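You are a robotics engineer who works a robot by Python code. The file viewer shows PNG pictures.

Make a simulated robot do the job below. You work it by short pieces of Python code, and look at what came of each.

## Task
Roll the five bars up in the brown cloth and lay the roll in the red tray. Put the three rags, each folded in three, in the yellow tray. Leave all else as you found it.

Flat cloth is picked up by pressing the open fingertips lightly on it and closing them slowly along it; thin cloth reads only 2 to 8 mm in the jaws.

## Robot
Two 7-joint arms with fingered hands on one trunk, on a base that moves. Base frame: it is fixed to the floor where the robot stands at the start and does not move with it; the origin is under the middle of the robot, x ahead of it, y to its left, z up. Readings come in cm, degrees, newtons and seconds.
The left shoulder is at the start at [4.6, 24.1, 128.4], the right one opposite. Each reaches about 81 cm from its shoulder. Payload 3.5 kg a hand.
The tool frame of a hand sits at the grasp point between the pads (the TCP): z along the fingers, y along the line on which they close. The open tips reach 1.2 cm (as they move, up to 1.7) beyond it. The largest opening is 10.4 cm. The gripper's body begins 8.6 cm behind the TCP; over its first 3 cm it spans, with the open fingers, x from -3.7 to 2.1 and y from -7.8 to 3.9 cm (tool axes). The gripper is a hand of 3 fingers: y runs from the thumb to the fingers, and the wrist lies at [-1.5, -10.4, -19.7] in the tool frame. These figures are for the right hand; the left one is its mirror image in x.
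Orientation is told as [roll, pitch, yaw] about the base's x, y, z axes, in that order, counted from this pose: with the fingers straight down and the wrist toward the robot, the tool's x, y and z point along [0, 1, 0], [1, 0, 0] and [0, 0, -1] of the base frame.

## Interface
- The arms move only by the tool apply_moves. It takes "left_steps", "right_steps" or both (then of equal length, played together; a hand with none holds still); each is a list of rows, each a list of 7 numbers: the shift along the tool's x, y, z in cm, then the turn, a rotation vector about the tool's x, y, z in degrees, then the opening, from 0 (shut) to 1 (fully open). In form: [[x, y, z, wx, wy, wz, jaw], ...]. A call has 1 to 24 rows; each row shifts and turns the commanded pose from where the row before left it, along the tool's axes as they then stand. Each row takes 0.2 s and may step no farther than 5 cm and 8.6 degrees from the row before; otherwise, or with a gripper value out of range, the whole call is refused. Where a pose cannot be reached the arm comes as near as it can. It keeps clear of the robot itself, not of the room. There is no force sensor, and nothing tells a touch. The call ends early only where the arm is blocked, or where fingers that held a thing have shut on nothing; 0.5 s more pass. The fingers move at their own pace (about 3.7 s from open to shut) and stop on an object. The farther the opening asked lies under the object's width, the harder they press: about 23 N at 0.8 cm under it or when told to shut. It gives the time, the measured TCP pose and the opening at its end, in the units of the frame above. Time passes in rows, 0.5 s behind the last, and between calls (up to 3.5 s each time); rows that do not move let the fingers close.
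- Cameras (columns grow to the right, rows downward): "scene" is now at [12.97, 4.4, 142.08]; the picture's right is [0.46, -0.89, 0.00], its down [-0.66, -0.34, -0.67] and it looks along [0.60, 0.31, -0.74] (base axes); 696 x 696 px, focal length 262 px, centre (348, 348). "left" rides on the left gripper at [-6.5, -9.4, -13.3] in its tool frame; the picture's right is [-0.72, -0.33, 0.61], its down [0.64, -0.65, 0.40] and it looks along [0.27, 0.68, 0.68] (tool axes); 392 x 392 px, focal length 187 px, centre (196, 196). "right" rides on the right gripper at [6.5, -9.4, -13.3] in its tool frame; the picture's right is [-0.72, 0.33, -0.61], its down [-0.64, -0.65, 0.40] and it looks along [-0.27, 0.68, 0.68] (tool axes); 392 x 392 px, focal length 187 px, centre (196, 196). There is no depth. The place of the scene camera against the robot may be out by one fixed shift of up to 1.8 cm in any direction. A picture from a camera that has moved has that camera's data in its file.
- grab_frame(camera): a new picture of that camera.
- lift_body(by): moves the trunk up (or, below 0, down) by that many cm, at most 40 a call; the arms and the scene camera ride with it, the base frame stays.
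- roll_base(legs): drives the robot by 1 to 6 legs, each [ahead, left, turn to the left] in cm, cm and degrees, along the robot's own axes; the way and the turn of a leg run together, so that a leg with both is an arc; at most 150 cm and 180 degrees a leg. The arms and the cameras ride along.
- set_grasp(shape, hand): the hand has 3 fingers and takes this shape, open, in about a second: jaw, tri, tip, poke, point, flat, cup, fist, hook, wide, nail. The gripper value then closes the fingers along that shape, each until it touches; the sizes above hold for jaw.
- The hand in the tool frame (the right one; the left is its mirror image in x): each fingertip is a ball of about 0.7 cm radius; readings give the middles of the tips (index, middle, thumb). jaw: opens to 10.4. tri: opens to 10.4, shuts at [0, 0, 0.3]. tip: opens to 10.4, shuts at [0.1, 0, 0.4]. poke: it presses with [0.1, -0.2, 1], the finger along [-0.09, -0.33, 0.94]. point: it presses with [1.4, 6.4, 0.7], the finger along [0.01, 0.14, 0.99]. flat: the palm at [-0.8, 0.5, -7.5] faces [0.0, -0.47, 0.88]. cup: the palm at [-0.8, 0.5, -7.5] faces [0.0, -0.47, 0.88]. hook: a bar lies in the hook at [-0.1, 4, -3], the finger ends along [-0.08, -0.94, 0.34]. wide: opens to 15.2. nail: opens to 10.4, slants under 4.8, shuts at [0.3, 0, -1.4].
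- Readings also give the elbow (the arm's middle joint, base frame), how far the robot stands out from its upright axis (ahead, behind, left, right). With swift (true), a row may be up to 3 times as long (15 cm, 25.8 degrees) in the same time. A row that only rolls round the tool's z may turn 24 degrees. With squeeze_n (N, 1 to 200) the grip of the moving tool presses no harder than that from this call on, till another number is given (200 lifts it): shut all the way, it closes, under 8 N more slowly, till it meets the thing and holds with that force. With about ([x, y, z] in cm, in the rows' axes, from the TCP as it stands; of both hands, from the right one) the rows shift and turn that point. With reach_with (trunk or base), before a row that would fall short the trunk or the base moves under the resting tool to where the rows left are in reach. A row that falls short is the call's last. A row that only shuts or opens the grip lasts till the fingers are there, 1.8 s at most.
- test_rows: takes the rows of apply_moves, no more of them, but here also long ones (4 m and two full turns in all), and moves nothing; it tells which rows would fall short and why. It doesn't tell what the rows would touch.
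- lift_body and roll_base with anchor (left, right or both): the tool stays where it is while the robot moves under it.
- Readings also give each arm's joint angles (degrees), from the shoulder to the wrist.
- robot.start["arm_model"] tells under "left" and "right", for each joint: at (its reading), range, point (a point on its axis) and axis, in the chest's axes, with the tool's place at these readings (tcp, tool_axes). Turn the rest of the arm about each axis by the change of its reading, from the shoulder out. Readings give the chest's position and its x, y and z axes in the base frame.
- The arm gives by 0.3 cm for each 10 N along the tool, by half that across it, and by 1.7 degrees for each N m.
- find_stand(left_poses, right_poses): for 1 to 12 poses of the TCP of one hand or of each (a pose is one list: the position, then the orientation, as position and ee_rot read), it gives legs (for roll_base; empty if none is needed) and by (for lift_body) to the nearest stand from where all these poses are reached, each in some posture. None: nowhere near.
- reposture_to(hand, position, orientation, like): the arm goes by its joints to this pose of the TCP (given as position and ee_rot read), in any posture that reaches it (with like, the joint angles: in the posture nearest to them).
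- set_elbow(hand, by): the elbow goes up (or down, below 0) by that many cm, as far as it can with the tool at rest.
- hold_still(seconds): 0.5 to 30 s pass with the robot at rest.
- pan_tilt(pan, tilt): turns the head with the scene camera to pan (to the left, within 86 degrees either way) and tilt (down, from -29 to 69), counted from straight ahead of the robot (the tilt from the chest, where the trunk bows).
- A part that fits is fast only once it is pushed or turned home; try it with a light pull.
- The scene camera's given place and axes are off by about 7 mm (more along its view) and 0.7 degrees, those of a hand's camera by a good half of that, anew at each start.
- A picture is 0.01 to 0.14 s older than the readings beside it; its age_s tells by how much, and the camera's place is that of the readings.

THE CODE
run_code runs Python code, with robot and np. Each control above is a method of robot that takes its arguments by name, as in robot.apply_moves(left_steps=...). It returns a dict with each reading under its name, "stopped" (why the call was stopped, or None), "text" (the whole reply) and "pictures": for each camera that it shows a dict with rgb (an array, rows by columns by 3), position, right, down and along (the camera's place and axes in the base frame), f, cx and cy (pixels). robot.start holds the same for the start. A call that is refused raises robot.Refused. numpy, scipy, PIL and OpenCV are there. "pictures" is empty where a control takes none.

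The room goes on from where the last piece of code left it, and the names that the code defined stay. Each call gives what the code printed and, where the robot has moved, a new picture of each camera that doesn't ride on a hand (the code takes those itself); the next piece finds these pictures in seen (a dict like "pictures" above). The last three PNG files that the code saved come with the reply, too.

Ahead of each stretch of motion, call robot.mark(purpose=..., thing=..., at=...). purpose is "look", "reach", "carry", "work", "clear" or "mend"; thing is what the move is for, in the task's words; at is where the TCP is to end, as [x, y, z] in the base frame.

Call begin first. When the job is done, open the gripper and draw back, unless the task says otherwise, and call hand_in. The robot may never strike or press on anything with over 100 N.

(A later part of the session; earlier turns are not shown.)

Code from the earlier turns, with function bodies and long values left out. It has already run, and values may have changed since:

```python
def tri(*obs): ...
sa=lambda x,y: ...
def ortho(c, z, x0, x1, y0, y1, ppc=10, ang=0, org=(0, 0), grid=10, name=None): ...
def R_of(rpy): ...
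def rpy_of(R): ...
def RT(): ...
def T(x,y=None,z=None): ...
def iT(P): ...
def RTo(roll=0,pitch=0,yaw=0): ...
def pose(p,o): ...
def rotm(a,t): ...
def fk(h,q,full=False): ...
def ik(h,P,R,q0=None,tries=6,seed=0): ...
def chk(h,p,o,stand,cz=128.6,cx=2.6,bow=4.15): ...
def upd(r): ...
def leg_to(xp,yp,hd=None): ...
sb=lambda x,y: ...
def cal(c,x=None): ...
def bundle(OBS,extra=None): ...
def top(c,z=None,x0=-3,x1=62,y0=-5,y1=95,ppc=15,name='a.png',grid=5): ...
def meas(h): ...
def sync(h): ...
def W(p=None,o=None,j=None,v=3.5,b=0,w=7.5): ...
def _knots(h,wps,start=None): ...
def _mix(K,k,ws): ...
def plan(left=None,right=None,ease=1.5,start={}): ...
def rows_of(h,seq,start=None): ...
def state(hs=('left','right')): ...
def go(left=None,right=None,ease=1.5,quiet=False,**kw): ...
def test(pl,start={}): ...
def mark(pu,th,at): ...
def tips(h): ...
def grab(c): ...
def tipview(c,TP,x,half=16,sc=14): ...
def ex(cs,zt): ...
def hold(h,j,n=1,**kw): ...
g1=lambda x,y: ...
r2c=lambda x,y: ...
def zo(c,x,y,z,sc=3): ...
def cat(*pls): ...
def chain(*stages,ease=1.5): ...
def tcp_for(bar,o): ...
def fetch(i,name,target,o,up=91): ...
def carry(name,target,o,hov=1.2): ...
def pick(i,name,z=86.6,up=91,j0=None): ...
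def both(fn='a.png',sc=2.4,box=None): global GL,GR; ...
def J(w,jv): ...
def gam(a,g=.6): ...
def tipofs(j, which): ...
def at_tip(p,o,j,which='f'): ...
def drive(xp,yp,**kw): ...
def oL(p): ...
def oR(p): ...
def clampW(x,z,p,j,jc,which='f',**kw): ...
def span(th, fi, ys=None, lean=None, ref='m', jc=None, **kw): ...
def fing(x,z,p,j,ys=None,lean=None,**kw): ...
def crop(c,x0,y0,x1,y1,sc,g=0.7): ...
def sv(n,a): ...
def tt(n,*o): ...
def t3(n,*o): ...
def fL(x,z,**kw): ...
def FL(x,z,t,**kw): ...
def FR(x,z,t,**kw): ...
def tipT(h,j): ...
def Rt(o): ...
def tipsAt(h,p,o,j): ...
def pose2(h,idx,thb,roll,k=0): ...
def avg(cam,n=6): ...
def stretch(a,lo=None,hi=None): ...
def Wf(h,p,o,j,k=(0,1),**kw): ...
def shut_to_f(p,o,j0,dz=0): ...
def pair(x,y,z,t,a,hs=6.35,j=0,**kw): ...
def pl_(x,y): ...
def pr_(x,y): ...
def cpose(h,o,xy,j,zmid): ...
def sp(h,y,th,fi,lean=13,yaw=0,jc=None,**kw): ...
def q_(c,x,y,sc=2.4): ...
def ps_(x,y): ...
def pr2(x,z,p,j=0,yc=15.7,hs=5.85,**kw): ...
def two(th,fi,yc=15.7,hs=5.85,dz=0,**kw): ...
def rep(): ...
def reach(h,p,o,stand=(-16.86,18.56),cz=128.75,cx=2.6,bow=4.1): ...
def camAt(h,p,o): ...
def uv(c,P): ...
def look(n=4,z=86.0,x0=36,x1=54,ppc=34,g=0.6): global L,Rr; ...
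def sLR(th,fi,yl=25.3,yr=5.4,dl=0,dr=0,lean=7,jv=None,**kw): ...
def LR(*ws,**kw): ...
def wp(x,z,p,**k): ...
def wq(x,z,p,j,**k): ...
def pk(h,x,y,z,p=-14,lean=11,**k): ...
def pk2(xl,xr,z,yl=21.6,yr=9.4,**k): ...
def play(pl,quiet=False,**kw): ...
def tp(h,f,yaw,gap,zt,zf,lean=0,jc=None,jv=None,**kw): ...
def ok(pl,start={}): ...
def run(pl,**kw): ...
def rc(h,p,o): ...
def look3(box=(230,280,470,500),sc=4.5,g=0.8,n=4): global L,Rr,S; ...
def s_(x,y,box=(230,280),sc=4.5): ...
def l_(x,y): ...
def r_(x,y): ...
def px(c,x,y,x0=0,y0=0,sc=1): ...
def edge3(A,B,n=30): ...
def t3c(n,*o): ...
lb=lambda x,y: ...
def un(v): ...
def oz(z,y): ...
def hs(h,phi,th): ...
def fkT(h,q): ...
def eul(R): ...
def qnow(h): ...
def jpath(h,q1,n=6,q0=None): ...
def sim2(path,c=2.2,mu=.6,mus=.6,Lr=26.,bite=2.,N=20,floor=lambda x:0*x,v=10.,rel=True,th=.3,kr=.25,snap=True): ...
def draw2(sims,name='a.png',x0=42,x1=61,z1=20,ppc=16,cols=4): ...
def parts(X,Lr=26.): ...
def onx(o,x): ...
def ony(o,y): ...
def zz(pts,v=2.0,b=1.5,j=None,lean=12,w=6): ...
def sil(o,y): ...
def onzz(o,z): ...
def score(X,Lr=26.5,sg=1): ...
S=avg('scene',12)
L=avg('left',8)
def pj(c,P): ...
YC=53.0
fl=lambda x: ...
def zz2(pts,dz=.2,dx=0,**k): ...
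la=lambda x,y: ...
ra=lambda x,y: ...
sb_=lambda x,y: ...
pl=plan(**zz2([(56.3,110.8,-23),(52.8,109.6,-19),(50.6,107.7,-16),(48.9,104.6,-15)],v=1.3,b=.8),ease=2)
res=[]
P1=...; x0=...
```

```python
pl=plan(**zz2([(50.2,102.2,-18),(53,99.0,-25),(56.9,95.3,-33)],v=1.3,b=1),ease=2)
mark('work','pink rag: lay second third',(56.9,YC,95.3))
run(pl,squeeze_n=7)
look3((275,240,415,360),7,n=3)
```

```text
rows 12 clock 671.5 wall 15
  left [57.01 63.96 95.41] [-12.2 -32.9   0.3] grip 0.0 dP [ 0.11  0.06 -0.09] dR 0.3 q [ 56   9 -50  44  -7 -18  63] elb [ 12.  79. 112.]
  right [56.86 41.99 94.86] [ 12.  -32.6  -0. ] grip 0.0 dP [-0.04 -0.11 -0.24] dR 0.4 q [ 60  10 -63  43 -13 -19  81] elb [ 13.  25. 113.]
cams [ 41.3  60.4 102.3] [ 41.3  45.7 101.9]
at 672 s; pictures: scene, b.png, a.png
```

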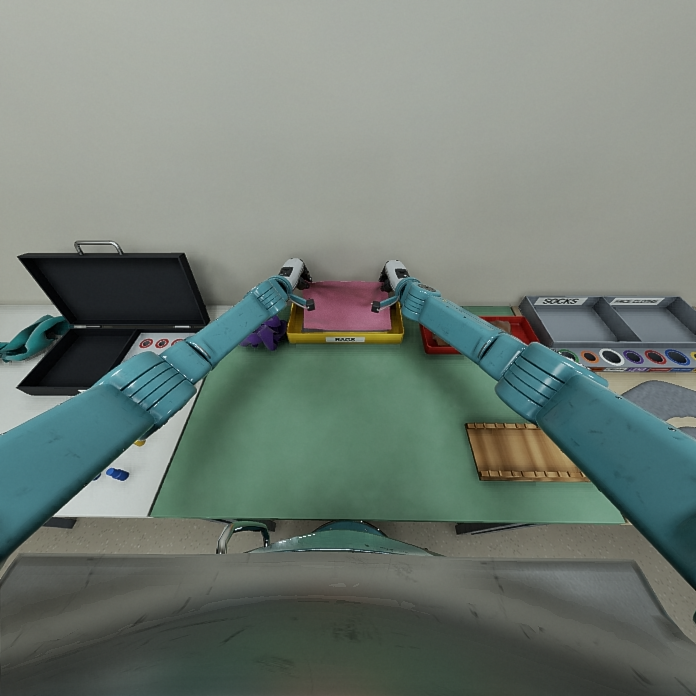

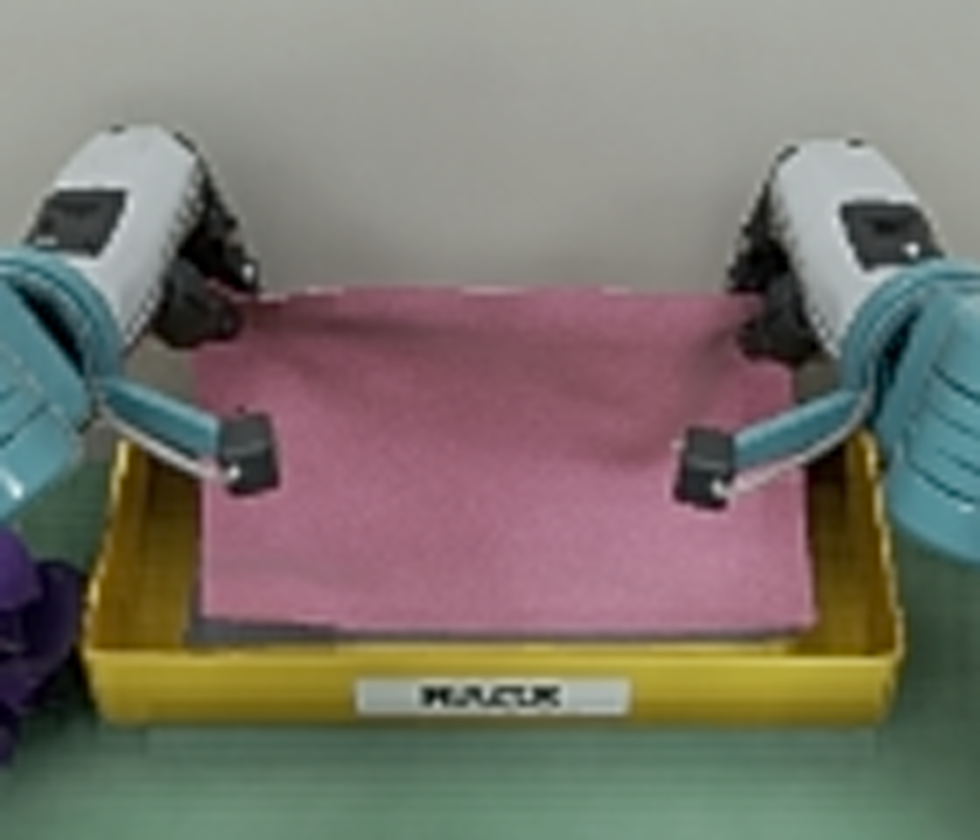

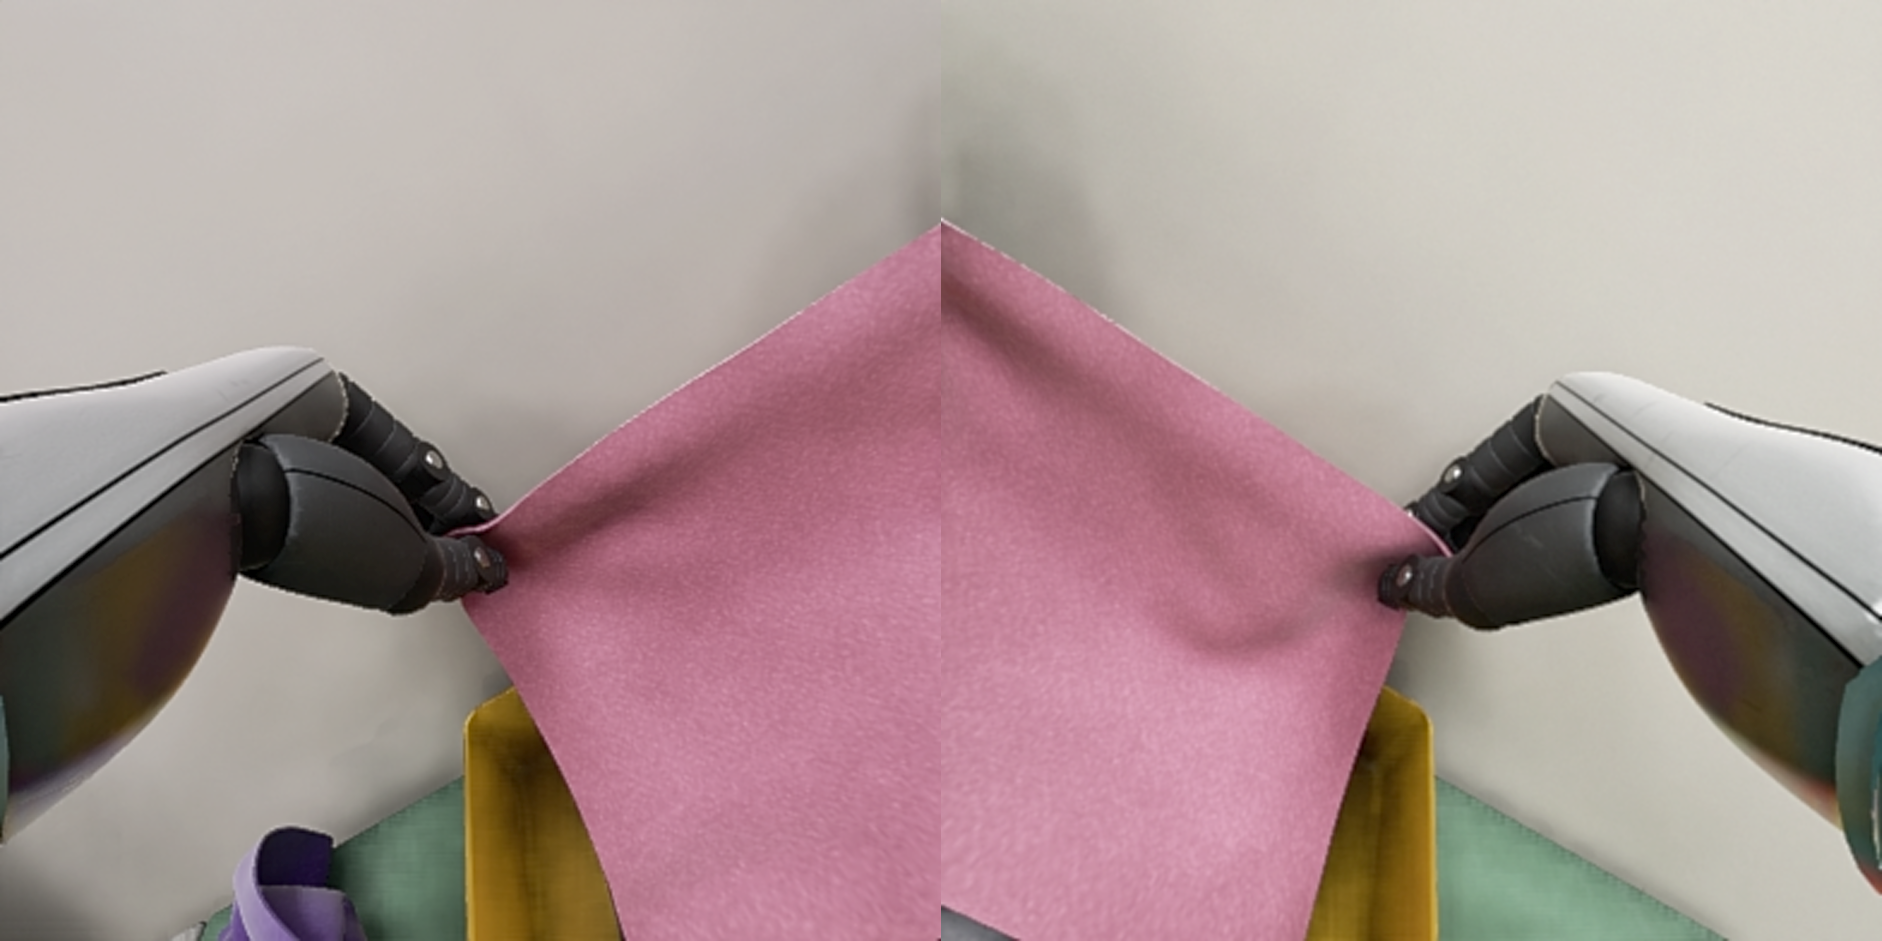

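```python
pl=plan(**zz2([(56.6,92.9,-33),(53.7,90.7,-26),(51.0,89.0,-20)],v=1.3,b=1),ease=2)
mark('work','pink rag: lay last third',(51,YC,89))
run(pl,squeeze_n=7)
look3((275,250,415,360),7,n=3)
```

```text
rows 10 clock 674.1 wall 11
  left [51.07 63.96 89.09] [-12.1 -20.   -0. ] grip 0.0 dP [ 0.07  0.06 -0.11] dR 0.1 q [ 53  16 -60  55  10 -29  60] elb [ 11.  82. 110.]
  right [50.94 41.98 88.63] [ 11.9 -19.9  -0.2] grip 0.0 dP [-0.06 -0.12 -0.17] dR 0.3 q [ 58  16 -74  54   8 -29  76] elb [ 12.  22. 112.]
cams [37.3 60.4 99.3] [37.2 45.7 98.9]
at 674 s; pictures: scene, b.png, a.png
```

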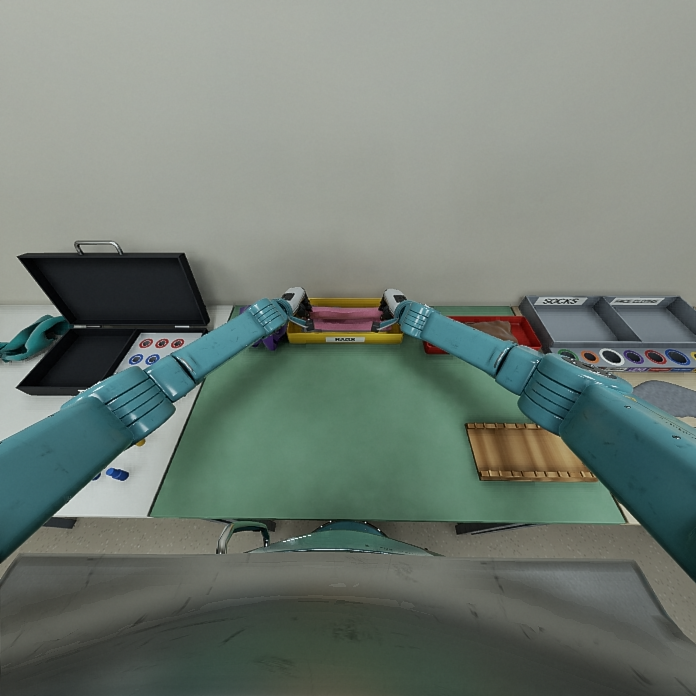

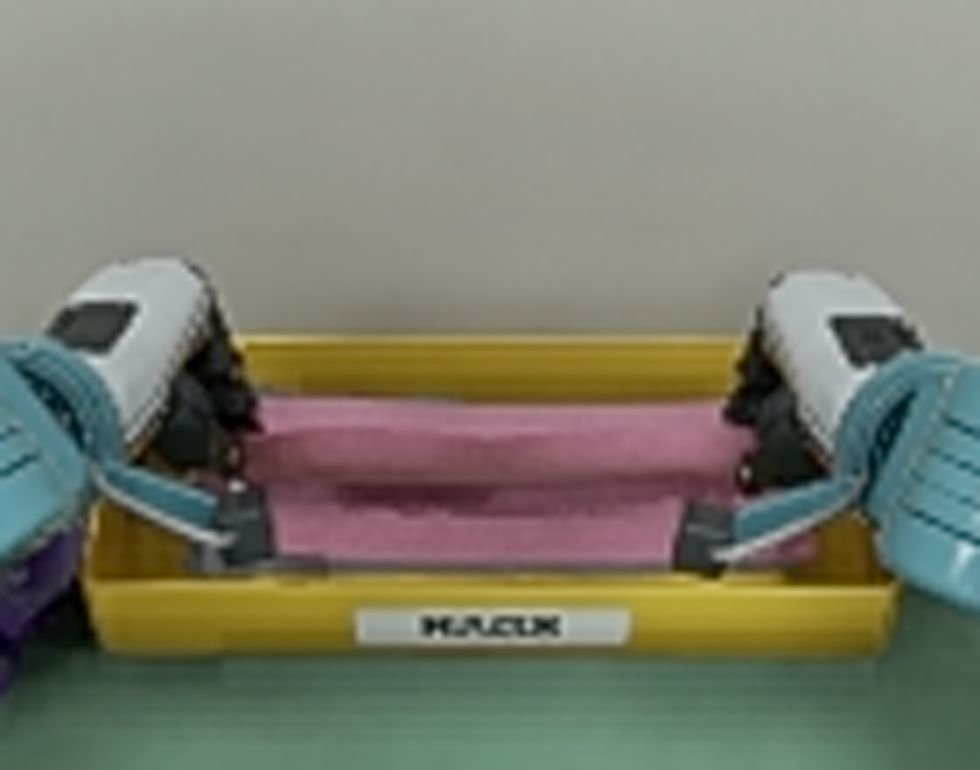

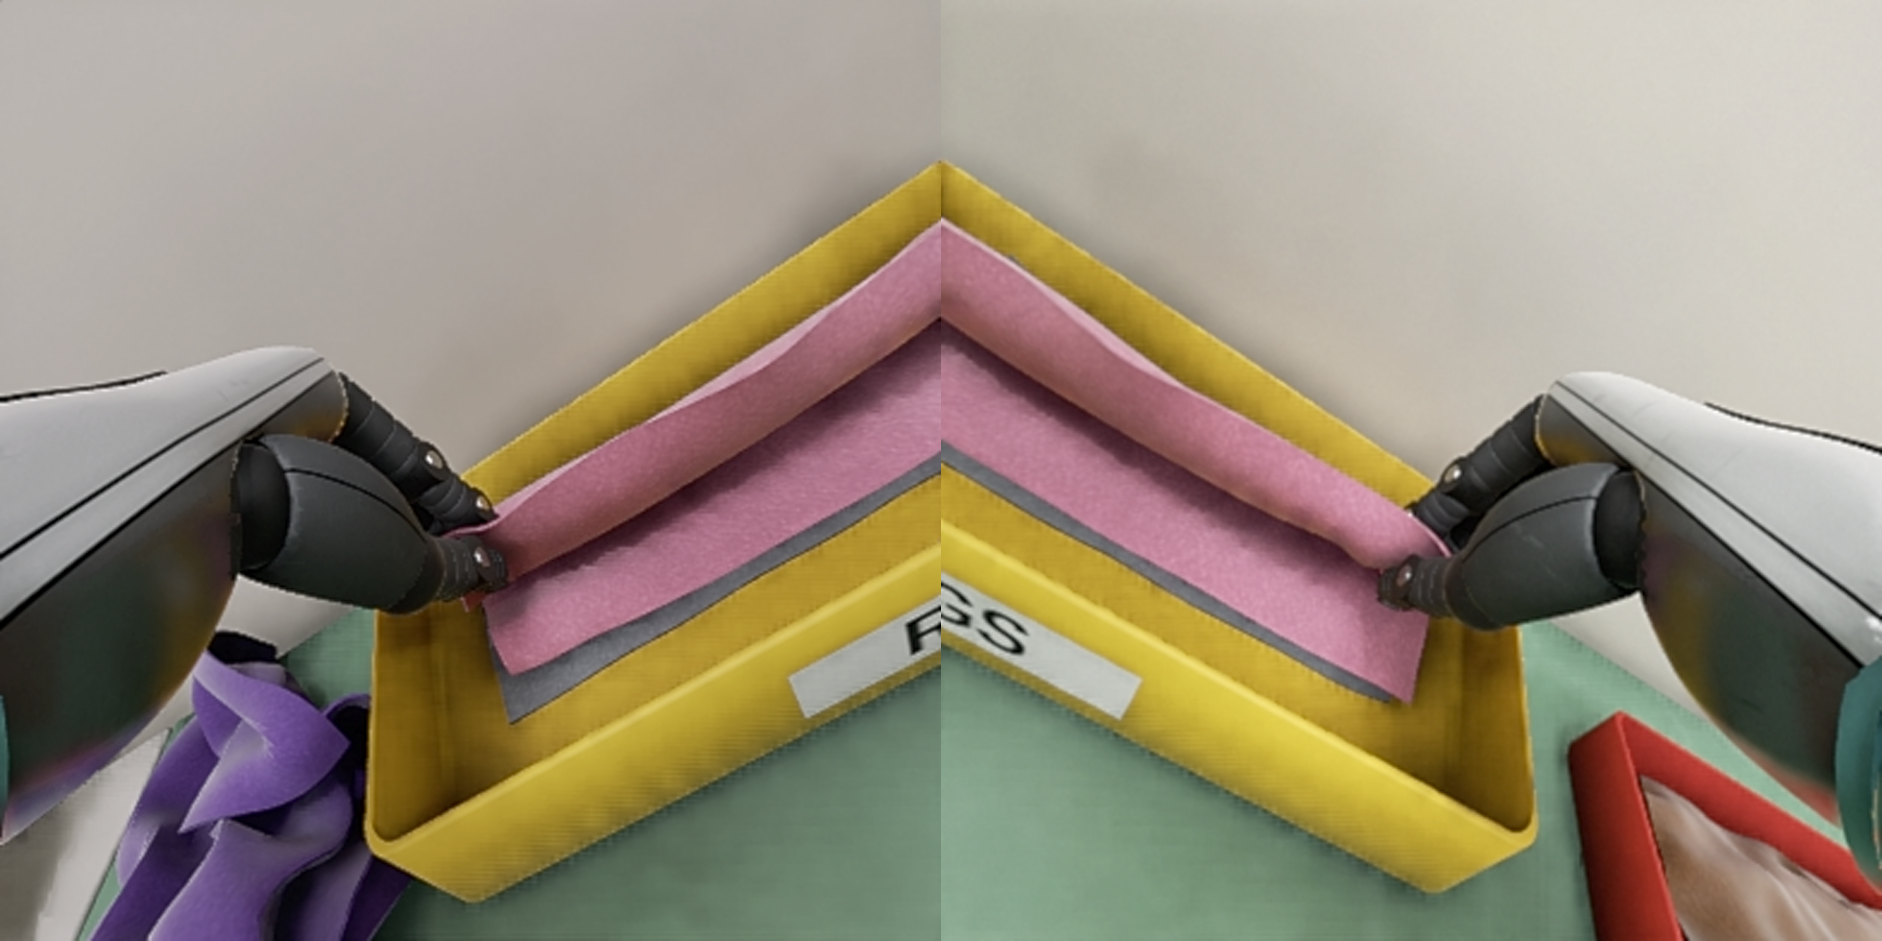

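```python
a=zz2([(48.7,91.2,-18),(47,96,-12)],j=3.2,v=1.6,b=1)
pl=chain(dict(n=1,left=3.2,right=3.2),dict(**a,ease=1))
mark('clear','pink rag',(47,YC,96));run(pl,squeeze_n=7)
look3((275,250,415,360),7,n=3)
```

```text
rows 8 clock 677.2 wall 5
  left [47.06 63.97 96.16] [-12.1 -12.    0.1] grip 3.24 dP [ 0.06  0.07 -0.04] dR 0.1 q [ 57  25 -60  78  25 -51  56] elb [ 11.  87. 113.]
  right [46.97 41.94 95.65] [ 11.9 -11.8  -0.1] grip 3.2 dP [-0.03 -0.16 -0.15] dR 0.3 q [ 65  27 -76  78  27 -48  68] elb [ 13.  17. 116.]
cams [ 34.8  60.4 108.2] [ 34.9  45.7 107.8]
at 677 s; pictures: scene, b.png, a.png
```

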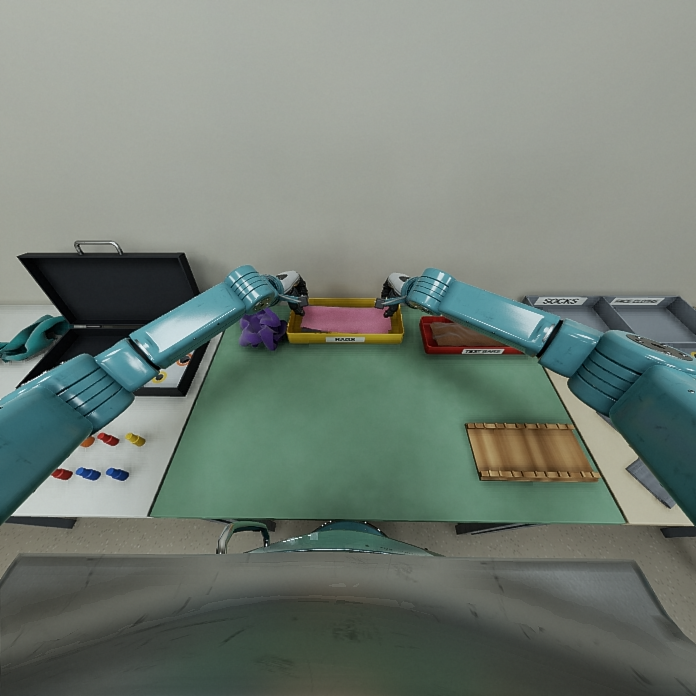

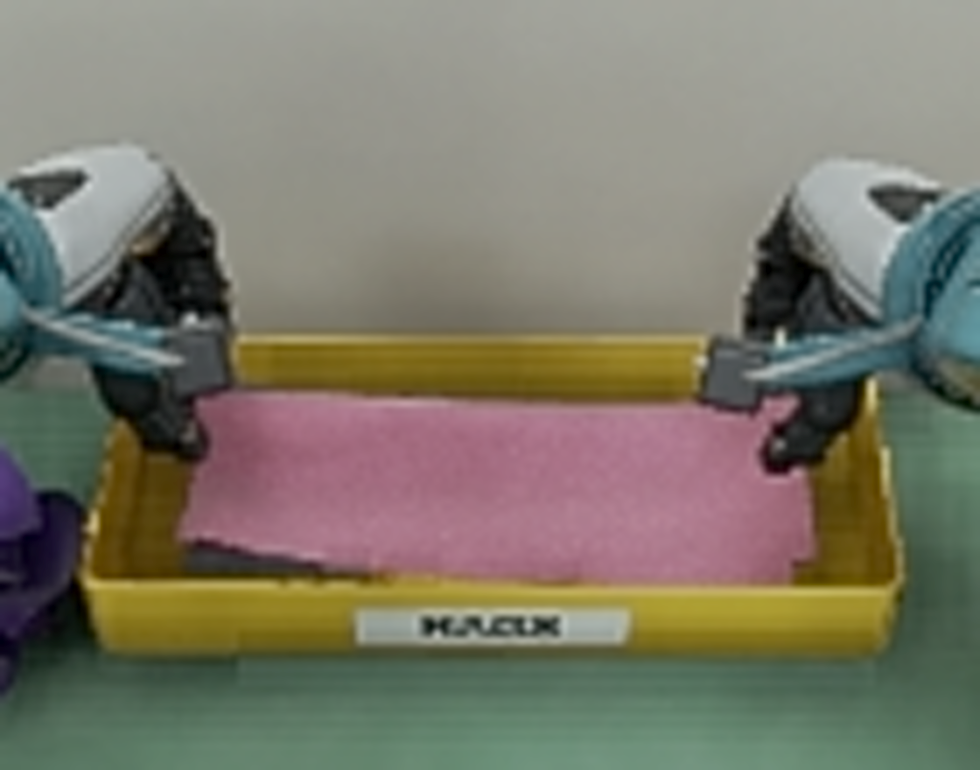

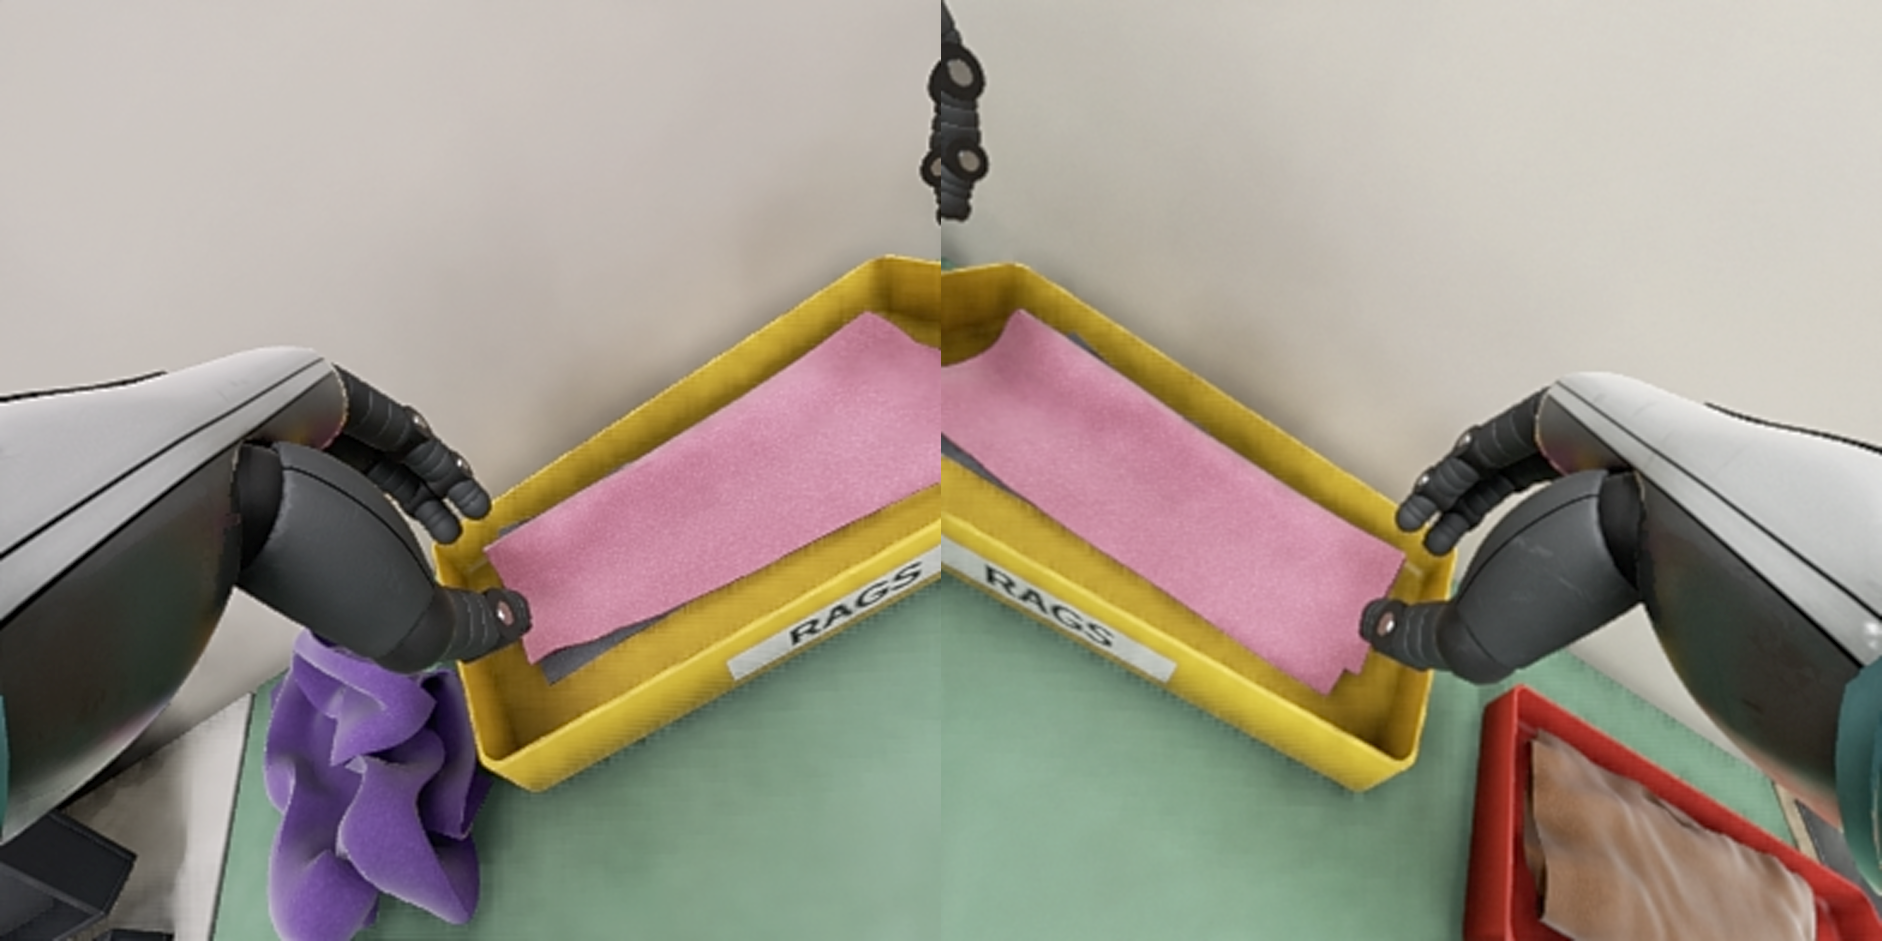

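```python
look3((275,250,415,360),7,n=8)
sb_=lambda x,y:px(S,x,y,275,250,7)
t3c('far L',l_(485,548),r_(1020,310));t3c('far R',l_(868,312),r_(1405,555));t3c('near L',l_(530,662),sb_(178,538))
print([onzz(r_(1328,693),z).round(1).tolist() for z in(84.5,85.5)],[onzz(r_(1358,672),z).round(1).tolist() for z in(84.8,85.5)],[onzz(r_(1130,566),z).round(1).tolist() for z in(84.5,85.5)])
sv('a.png',crop(L,95,255,215,392,7.5,.6));sv('b.png',crop(S,228,290,300,358,14,.6))
```

```text
cams [ 34.8  60.4 108.2] [ 34.9  45.7 107.8]
far L [55.27 65.81 88.28] [0.09, 0.09]
far R [56.15 39.69 87.22] [0.04, 0.04]
near L [48.9  66.53 85.62] [0.07, 0.07]
[[47.1, 40.3, 84.5], [46.6, 40.6, 85.5]] [[48.8, 39.3, 84.8], [48.4, 39.5, 85.5]] [[47.8, 52.4, 84.5], [47.2, 52.1, 85.5]]
at 677 s; pictures: a.png, b.png
```

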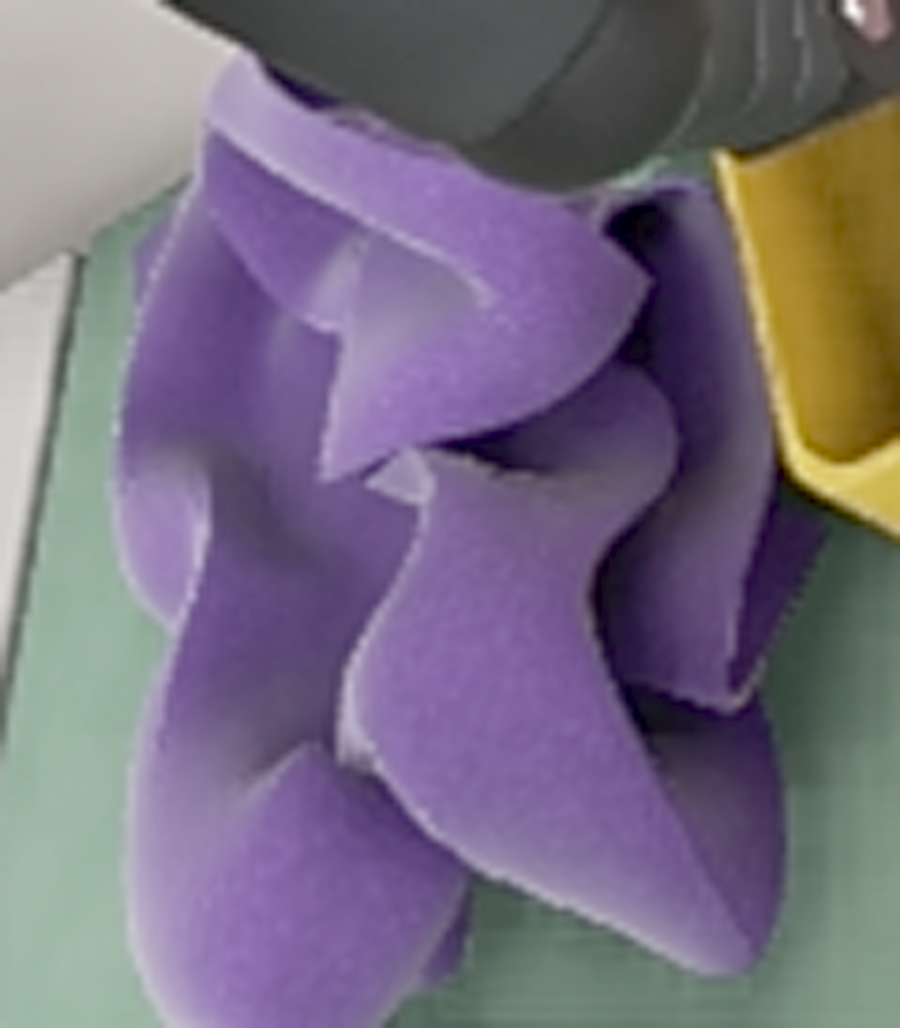

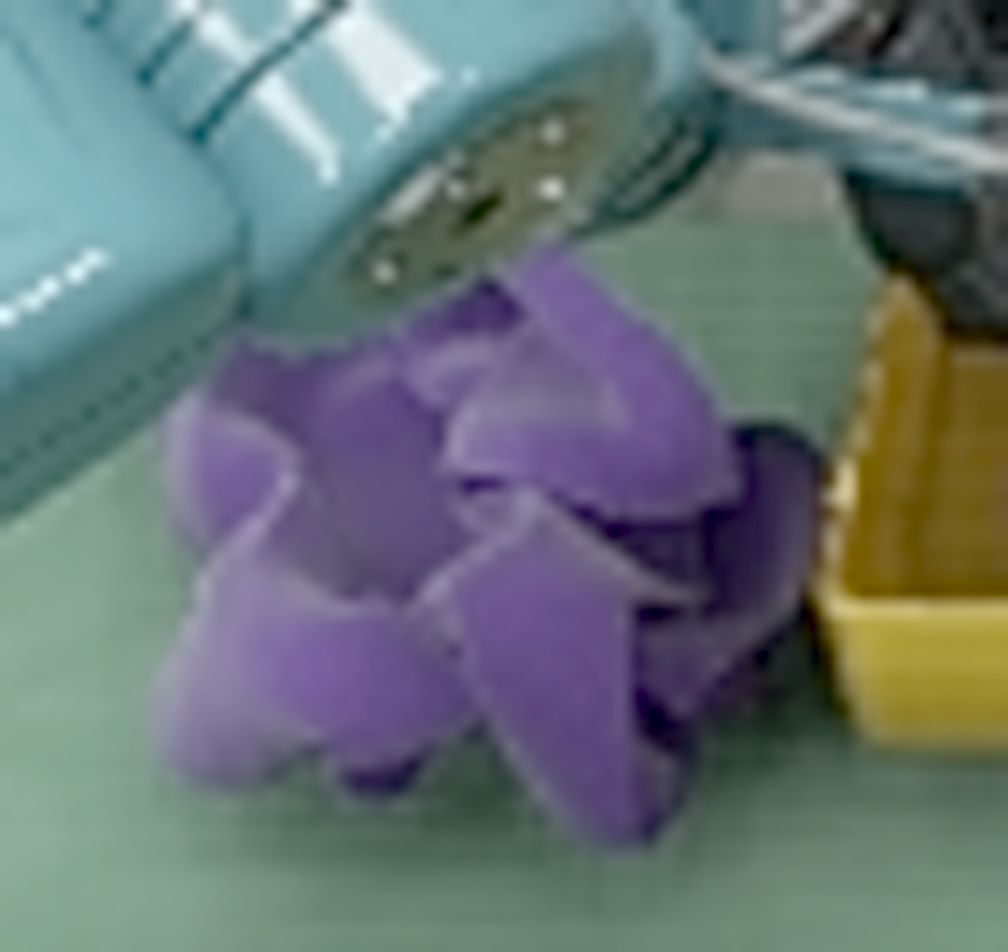

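```python
la=lambda x,y:px(L,x,y,95,255,7.5); sb_=lambda x,y:px(S,x,y,228,290,14)
K=t3c('tip',la(323,480),sb_(443,462))
print('lower edge');edge3([la(323,480),la(400,455),la(480,432),la(560,398),la(620,345),la(652,280)],[sb_(443,462),sb_(520,482),sb_(580,515),sb_(660,522),sb_(738,500),sb_(730,450)])
print('upper edge');edge3([la(323,480),la(330,410),la(340,340),la(362,245)],[sb_(443,462),sb_(455,420),sb_(480,380),sb_(500,345),sb_(540,320)])
print('next');edge3([la(340,335),la(300,320),la(250,270),la(207,200)],[sb_(470,405),sb_(420,390),sb_(402,345),sb_(430,310),sb_(490,280)])
t3c('valley',la(490,300),sb_(615,420));t3c('2nd tip',la(410,452),sb_(525,492));t3c('near lobe',la(740,972),sb_(630,848));t3c('right thing',la(735,705),sb_(690,725));t3c('near top',la(310,745),sb_(400,605))
L0,S0=L,S
```

```text
tip [48.02 77.96 88.12] [0.07, 0.07]
lower edge
[47.8 77.6 88.4] 0.0
[47.8 76.5 87.9] 0.0
[48.2 75.8 86.6] 0.0
[44.8 70.6 91.9] 0.0
[47.1 71.7 88.5] 0.0
[50.5 73.1 84.4] 0.0
upper edge
[48.  78.  88.1] 0.07
[49.5 78.4 87.4] 0.01
[50.8 78.3 87.3] 0.0
[52.9 78.2 86.8] 0.0
next
[51.5 79.  86.4] 0.0
[52.4 80.1 86.4] 0.0
[50.7 77.6 90.4] 0.0
[50.1 76.4 92.2] 0.57
valley [49.94 74.91 87.37] [0.1, 0.1]
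2nd tip [47.88 76.44 87.55] [0.07, 0.07]
near lobe [40.69 73.5  84.64] [0.01, 0.01]
right thing [43.24 72.52 85.4 ] [0.08, 0.08]
near top [44.41 78.15 87.89] [0.05, 0.05]
at 677 s; pictures: none, as the robot has not moved
```

```python
o=[-8,-25,-14];p=(43,81,96);c=camAt('left',p,o);print(c['position'].round(1),uv(c,K))
pl=plan(left=[W(p,o,4.2)],right=[W((30,39,106),[48,-24,6],3.2,v=4)])
mark('reach','purple rag corner',(49,77,88))
run(pl,squeeze_n=7)
look3((215,280,315,365),10,n=8);sv('a.png',crop(L,160,160,310,310,6.5,.6))
```

```text
[ 27.9  80.1 104.8] (array([240.66336307, 239.99169711]), np.float64(24.839223661490347))
rows 7 clock 679.8 wall 1
  left [43.11 81.01 95.86] [ -8.2 -25.2 -13.6] grip 4.13 dP [ 0.11  0.01 -0.14] dR 0.4 q [ 50  56 -64  87  42 -16  36] elb [  2. 100. 116.]
  right [ 29.97  38.91 105.88] [ 47.7 -23.7   6. ] grip 3.2 dP [-0.03 -0.09 -0.12] dR 0.4 q [ 39  64 -58 120  23 -11  84] elb [ -2.   2. 117.]
cams [ 27.9  80.1 104.5] [ 16.5  32.1 114.7]
at 680 s; pictures: scene, b.png, a.png
```

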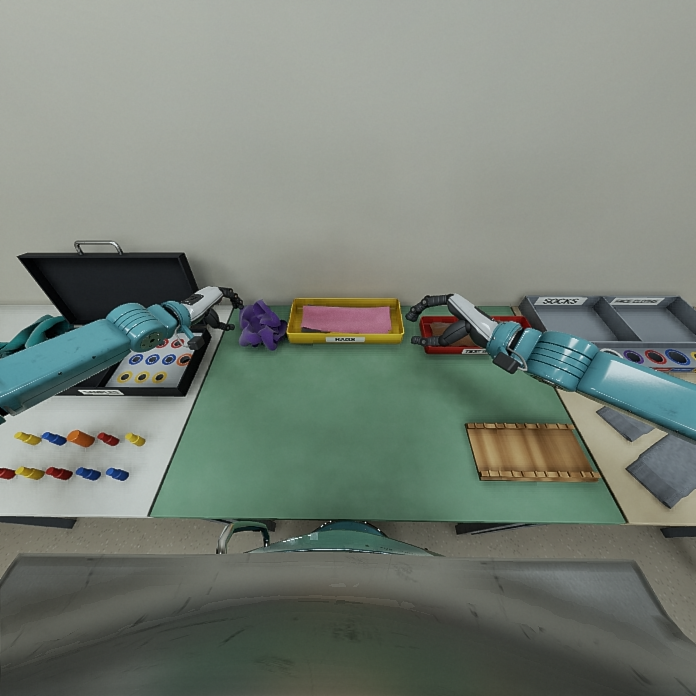

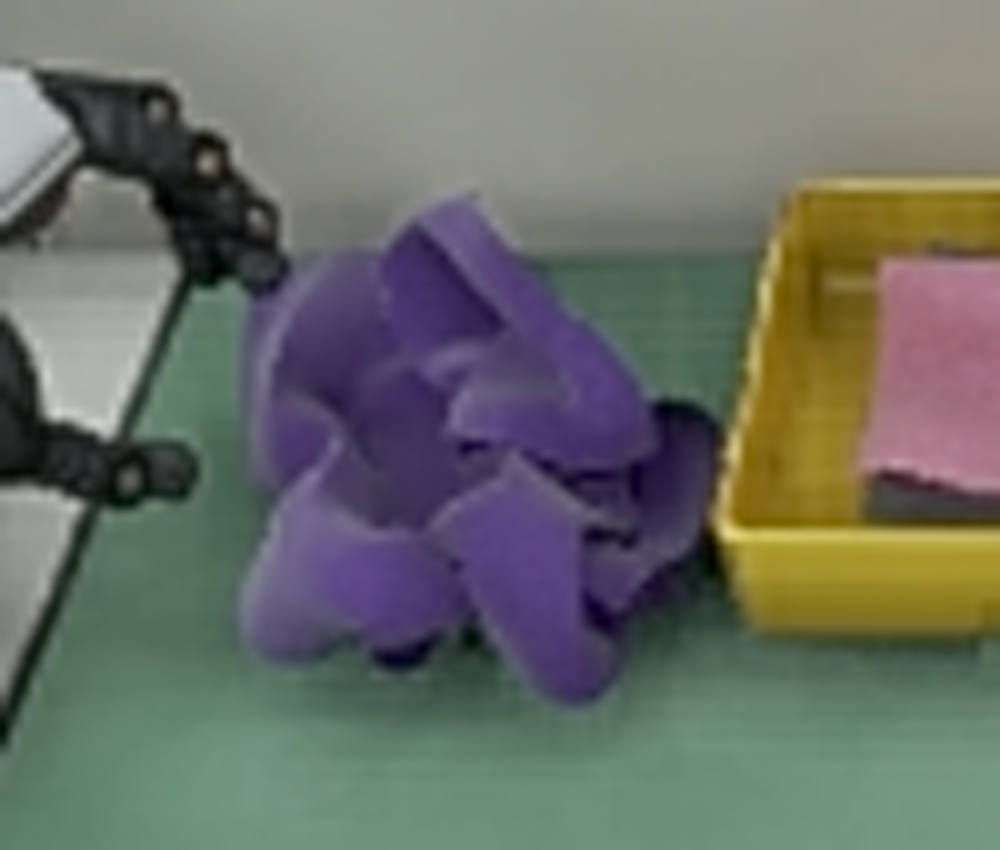

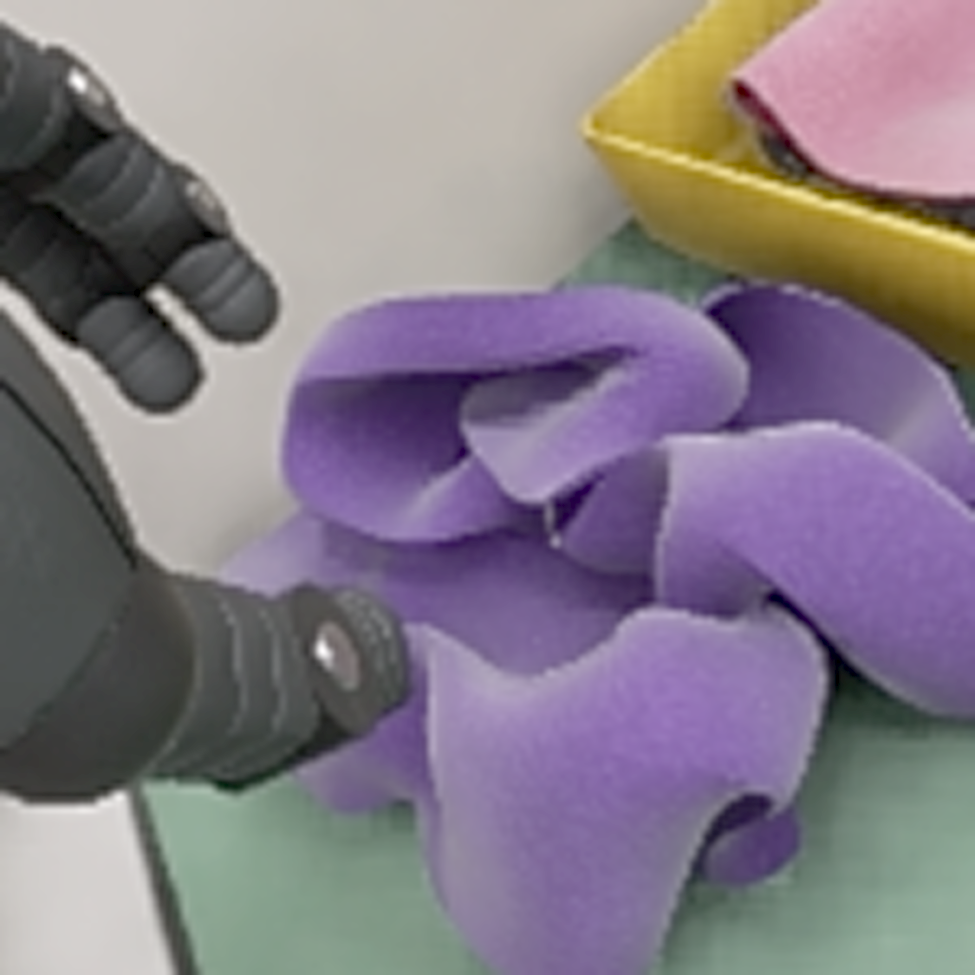

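```python
l1=lambda x,y:px(L,x,y,160,160,6.5); l0=lambda x,y:px(L0,x,y,95,255,7.5); s1=lambda x,y:px(S,x,y,215,280,10)
print('rear ridge');edge3([l1(430,628),l1(480,665),l1(530,680),l1(600,650),l1(660,608),l1(770,605)],[l0(208,490),l0(190,590),l0(160,720),l0(220,820),l0(310,745),l0(380,790),l0(460,870)])
edge3([l1(430,628),l1(480,665),l1(530,680),l1(600,650),l1(660,608)],[s1(340,435),s1(315,480),s1(345,515),s1(380,532),s1(430,535)])
print('front',[onzz(s1(*u),84.3).round(1).tolist() for u in[(280,662),(340,635),(400,668),(450,625)]])
print('bowl',[onzz(s1(400,470),z).round(1).tolist() for z in(84.3,85.5)],[onzz(l1(540,610),z).round(1).tolist() for z in(84.3,85.5)],[onzz(l0(290,620),z).round(1).tolist() for z in(84.3,85.5)])
w=tp('left',(47,80),-8,6.8,85.4,85.7,lean=6);print(w,tipsAt('left',w['p'],w['o'],w['j']).round(1))
```

```text
rear ridge
[48.  81.  87.8] 0.0
[45.5 80.6 88.5] 0.0
[44.8 80.1 88.3] 0.0
[43.8 78.9 88.7] 0.0
[44.1 77.7 88.2] 0.01
[43.  76.4 87.9] 0.01
[47.3 80.9 88.4] 0.0
[45.  80.6 89. ] 0.01
[44.7 80.1 88.4] 0.0
[43.7 78.9 88.8] 0.0
[43.  77.9 89.3] 0.0
front [[42.5, 82.7, 84.3], [43.5, 81.2, 84.3], [42.3, 79.1, 84.3], [43.9, 78.0, 84.3]]
bowl [[50.0, 80.9, 84.3], [48.9, 80.3, 85.5]] [[50.2, 79.0, 84.3], [48.9, 79.1, 85.5]] [[48.2, 82.0, 84.3], [47.6, 80.9, 85.5]]
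{'p': array([43.60419695, 80.26628626, 85.96626065]), 'o': [-6, np.float64(-3.8256347262169332), -8], 'j': np.float64(5.360778607663991), 'v': 3.5, 'b': 0, 'w': 7.5} [[46.9 79.2 85.9]
 [47.1 80.8 85.7]
 [40.2 80.7 85.4]]
at 680 s; pictures: none, as the robot has not moved
```

```python
w=tp('left',(46.8,78.9),-12,6.3,85.7,86.2,lean=6,v=2);w['o'][1]=float(w['o'][1]);print(w)
pl=chain(dict(left=[W(w['p']+[0,0,5],w['o'],w['j'],b=2),w]),dict(n=1,left=0))
mark('reach','purple rag',w['p']);run(pl,squeeze_n=10);rep()
look3((215,280,315,365),10,n=4);sv('a.png',crop(L,130,130,310,310,5.4,.6))
```

```text
{'p': array([43.66220681, 79.35338171, 86.36587712]), 'o': [-6, -5.932388859104313, -12], 'j': np.float64(4.877071889561991), 'v': 2, 'b': 0, 'w': 7.5}
rows 8 clock 684.7 wall 6
  left [43.77 79.33 86.25] [ -6.2  -5.9 -11.8] grip 0.0 dP [ 0.11 -0.02 -0.12] dR 0.3 q [ 60  41 -79  66  61 -26  23] elb [  8.  94. 115.]
left tips [[44.16, 78.48, 85.92], [44.19, 80.35, 85.69], [42.92, 79.36, 85.77]] defl [[-0.11, -0.18, 0.08], [0.04, -0.56, 0.08], [-0.1, -0.13, 0.06]]
right tips [[31.9, 39.92, 106.96], [32.54, 38.72, 105.88], [27.81, 38.8, 104.79]] defl [[0.07, -0.01, 0.1], [0.04, 0.03, -0.03], [-0.02, -0.06, -0.16]]
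cams [32.1 76.7 99.1] [ 16.5  32.1 114.7]
at 685 s; pictures: scene, b.png, a.png
```

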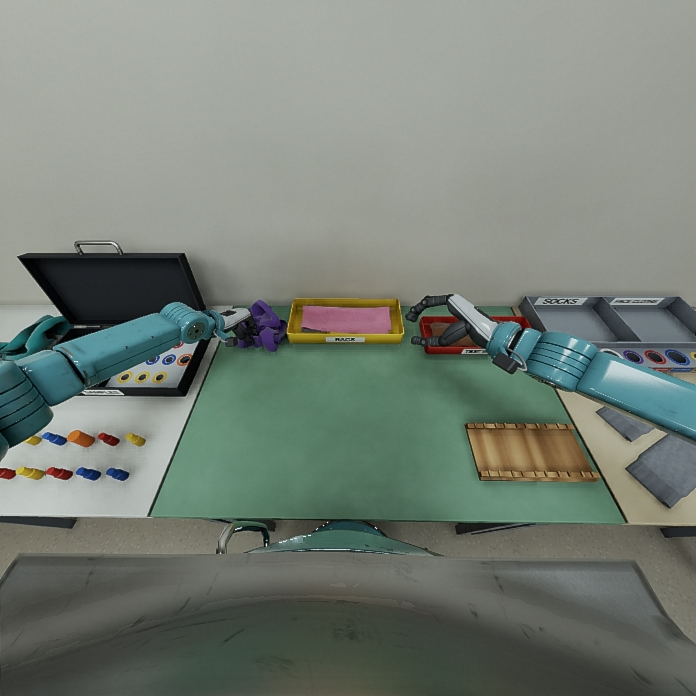

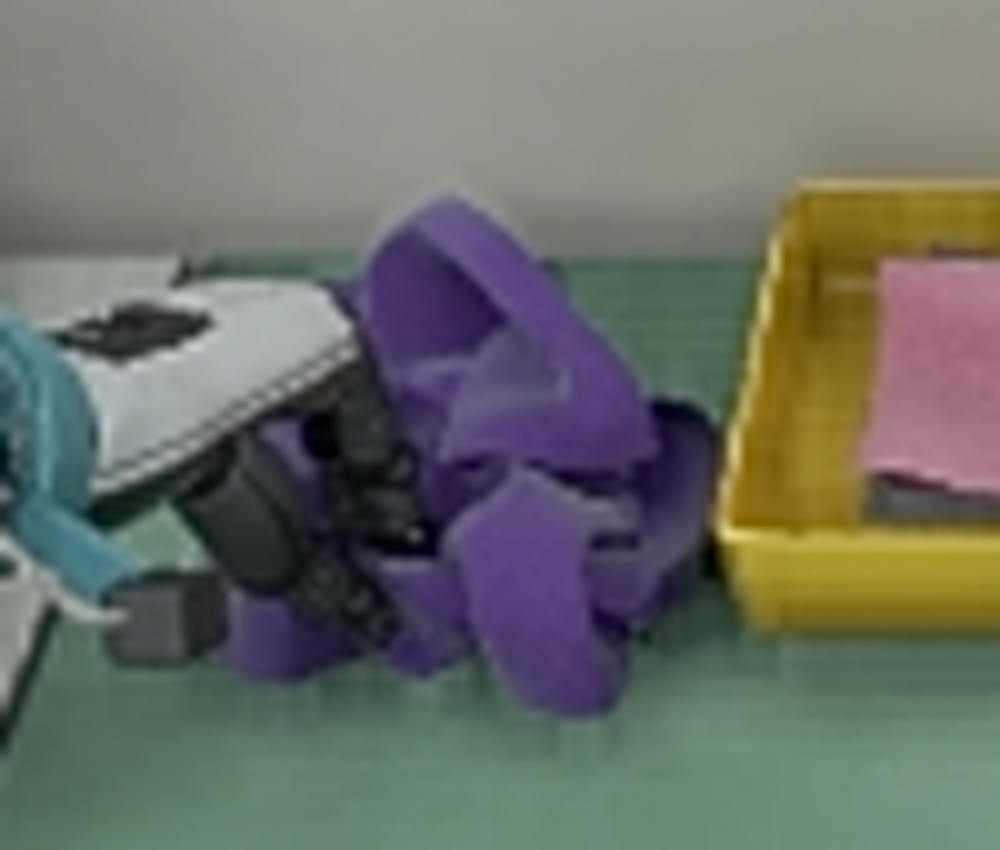

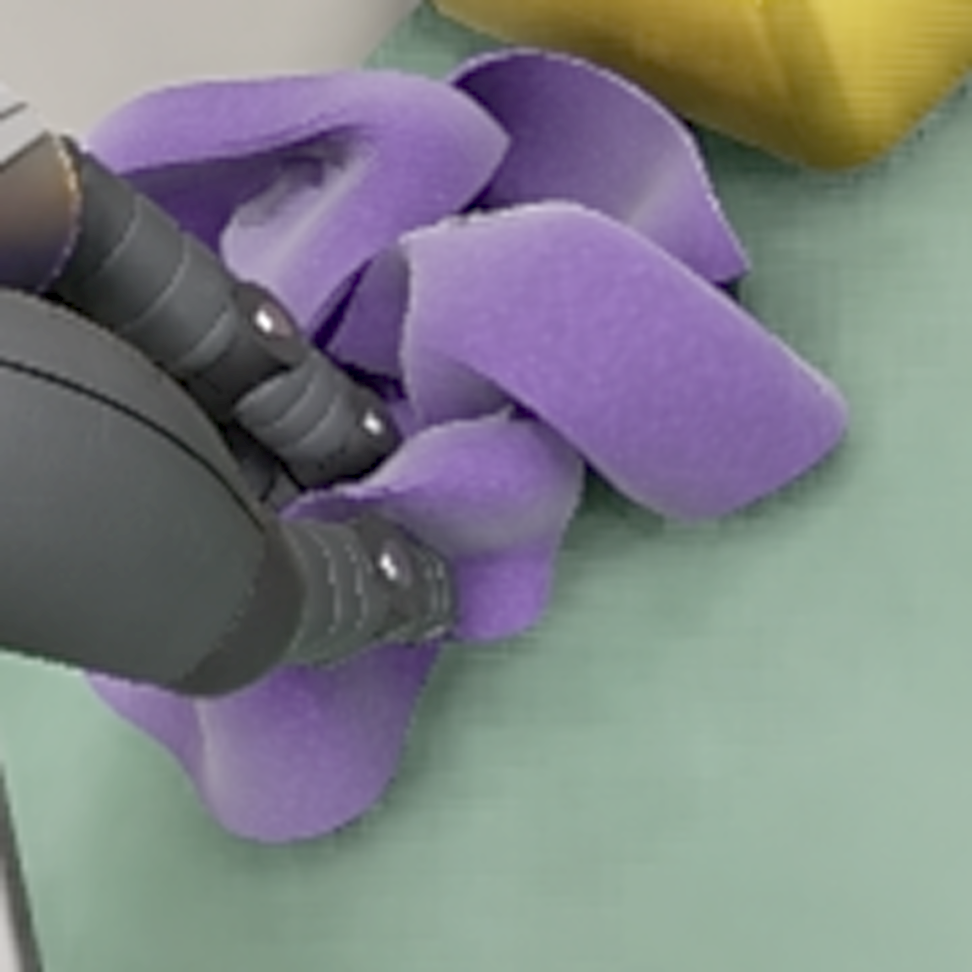

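```python
pl=plan(left=[W((39,79.5,101),[-10,-15,-12],b=6,v=3.5),W((32.5,72,116),[-15,-25,-12],b=6),W((31,57,118),[-18,-28,-12])],ease=2)
mark('work','purple rag: hang it up',(31,57,118));run(pl,squeeze_n=10)
look3((240,240,440,440),5,n=3);look3((240,240,440,440),5,n=4)
```

```text
rows 16 clock 688.3 wall 6
  left [ 31.14  57.17 117.96] [-18.1 -28.  -11.5] grip 0.0 dP [ 0.14  0.17 -0.04] dR 0.5 q [ 71  41 -64 132  28 -71  76] elb [ 10.  94. 120.]
cams [ 15.8  58.3 126.4] [ 16.5  32.1 114.7]
cams [ 15.8  58.3 126.4] [ 16.5  32.1 114.7]
at 690 s; pictures: scene, b.png, a.png
```

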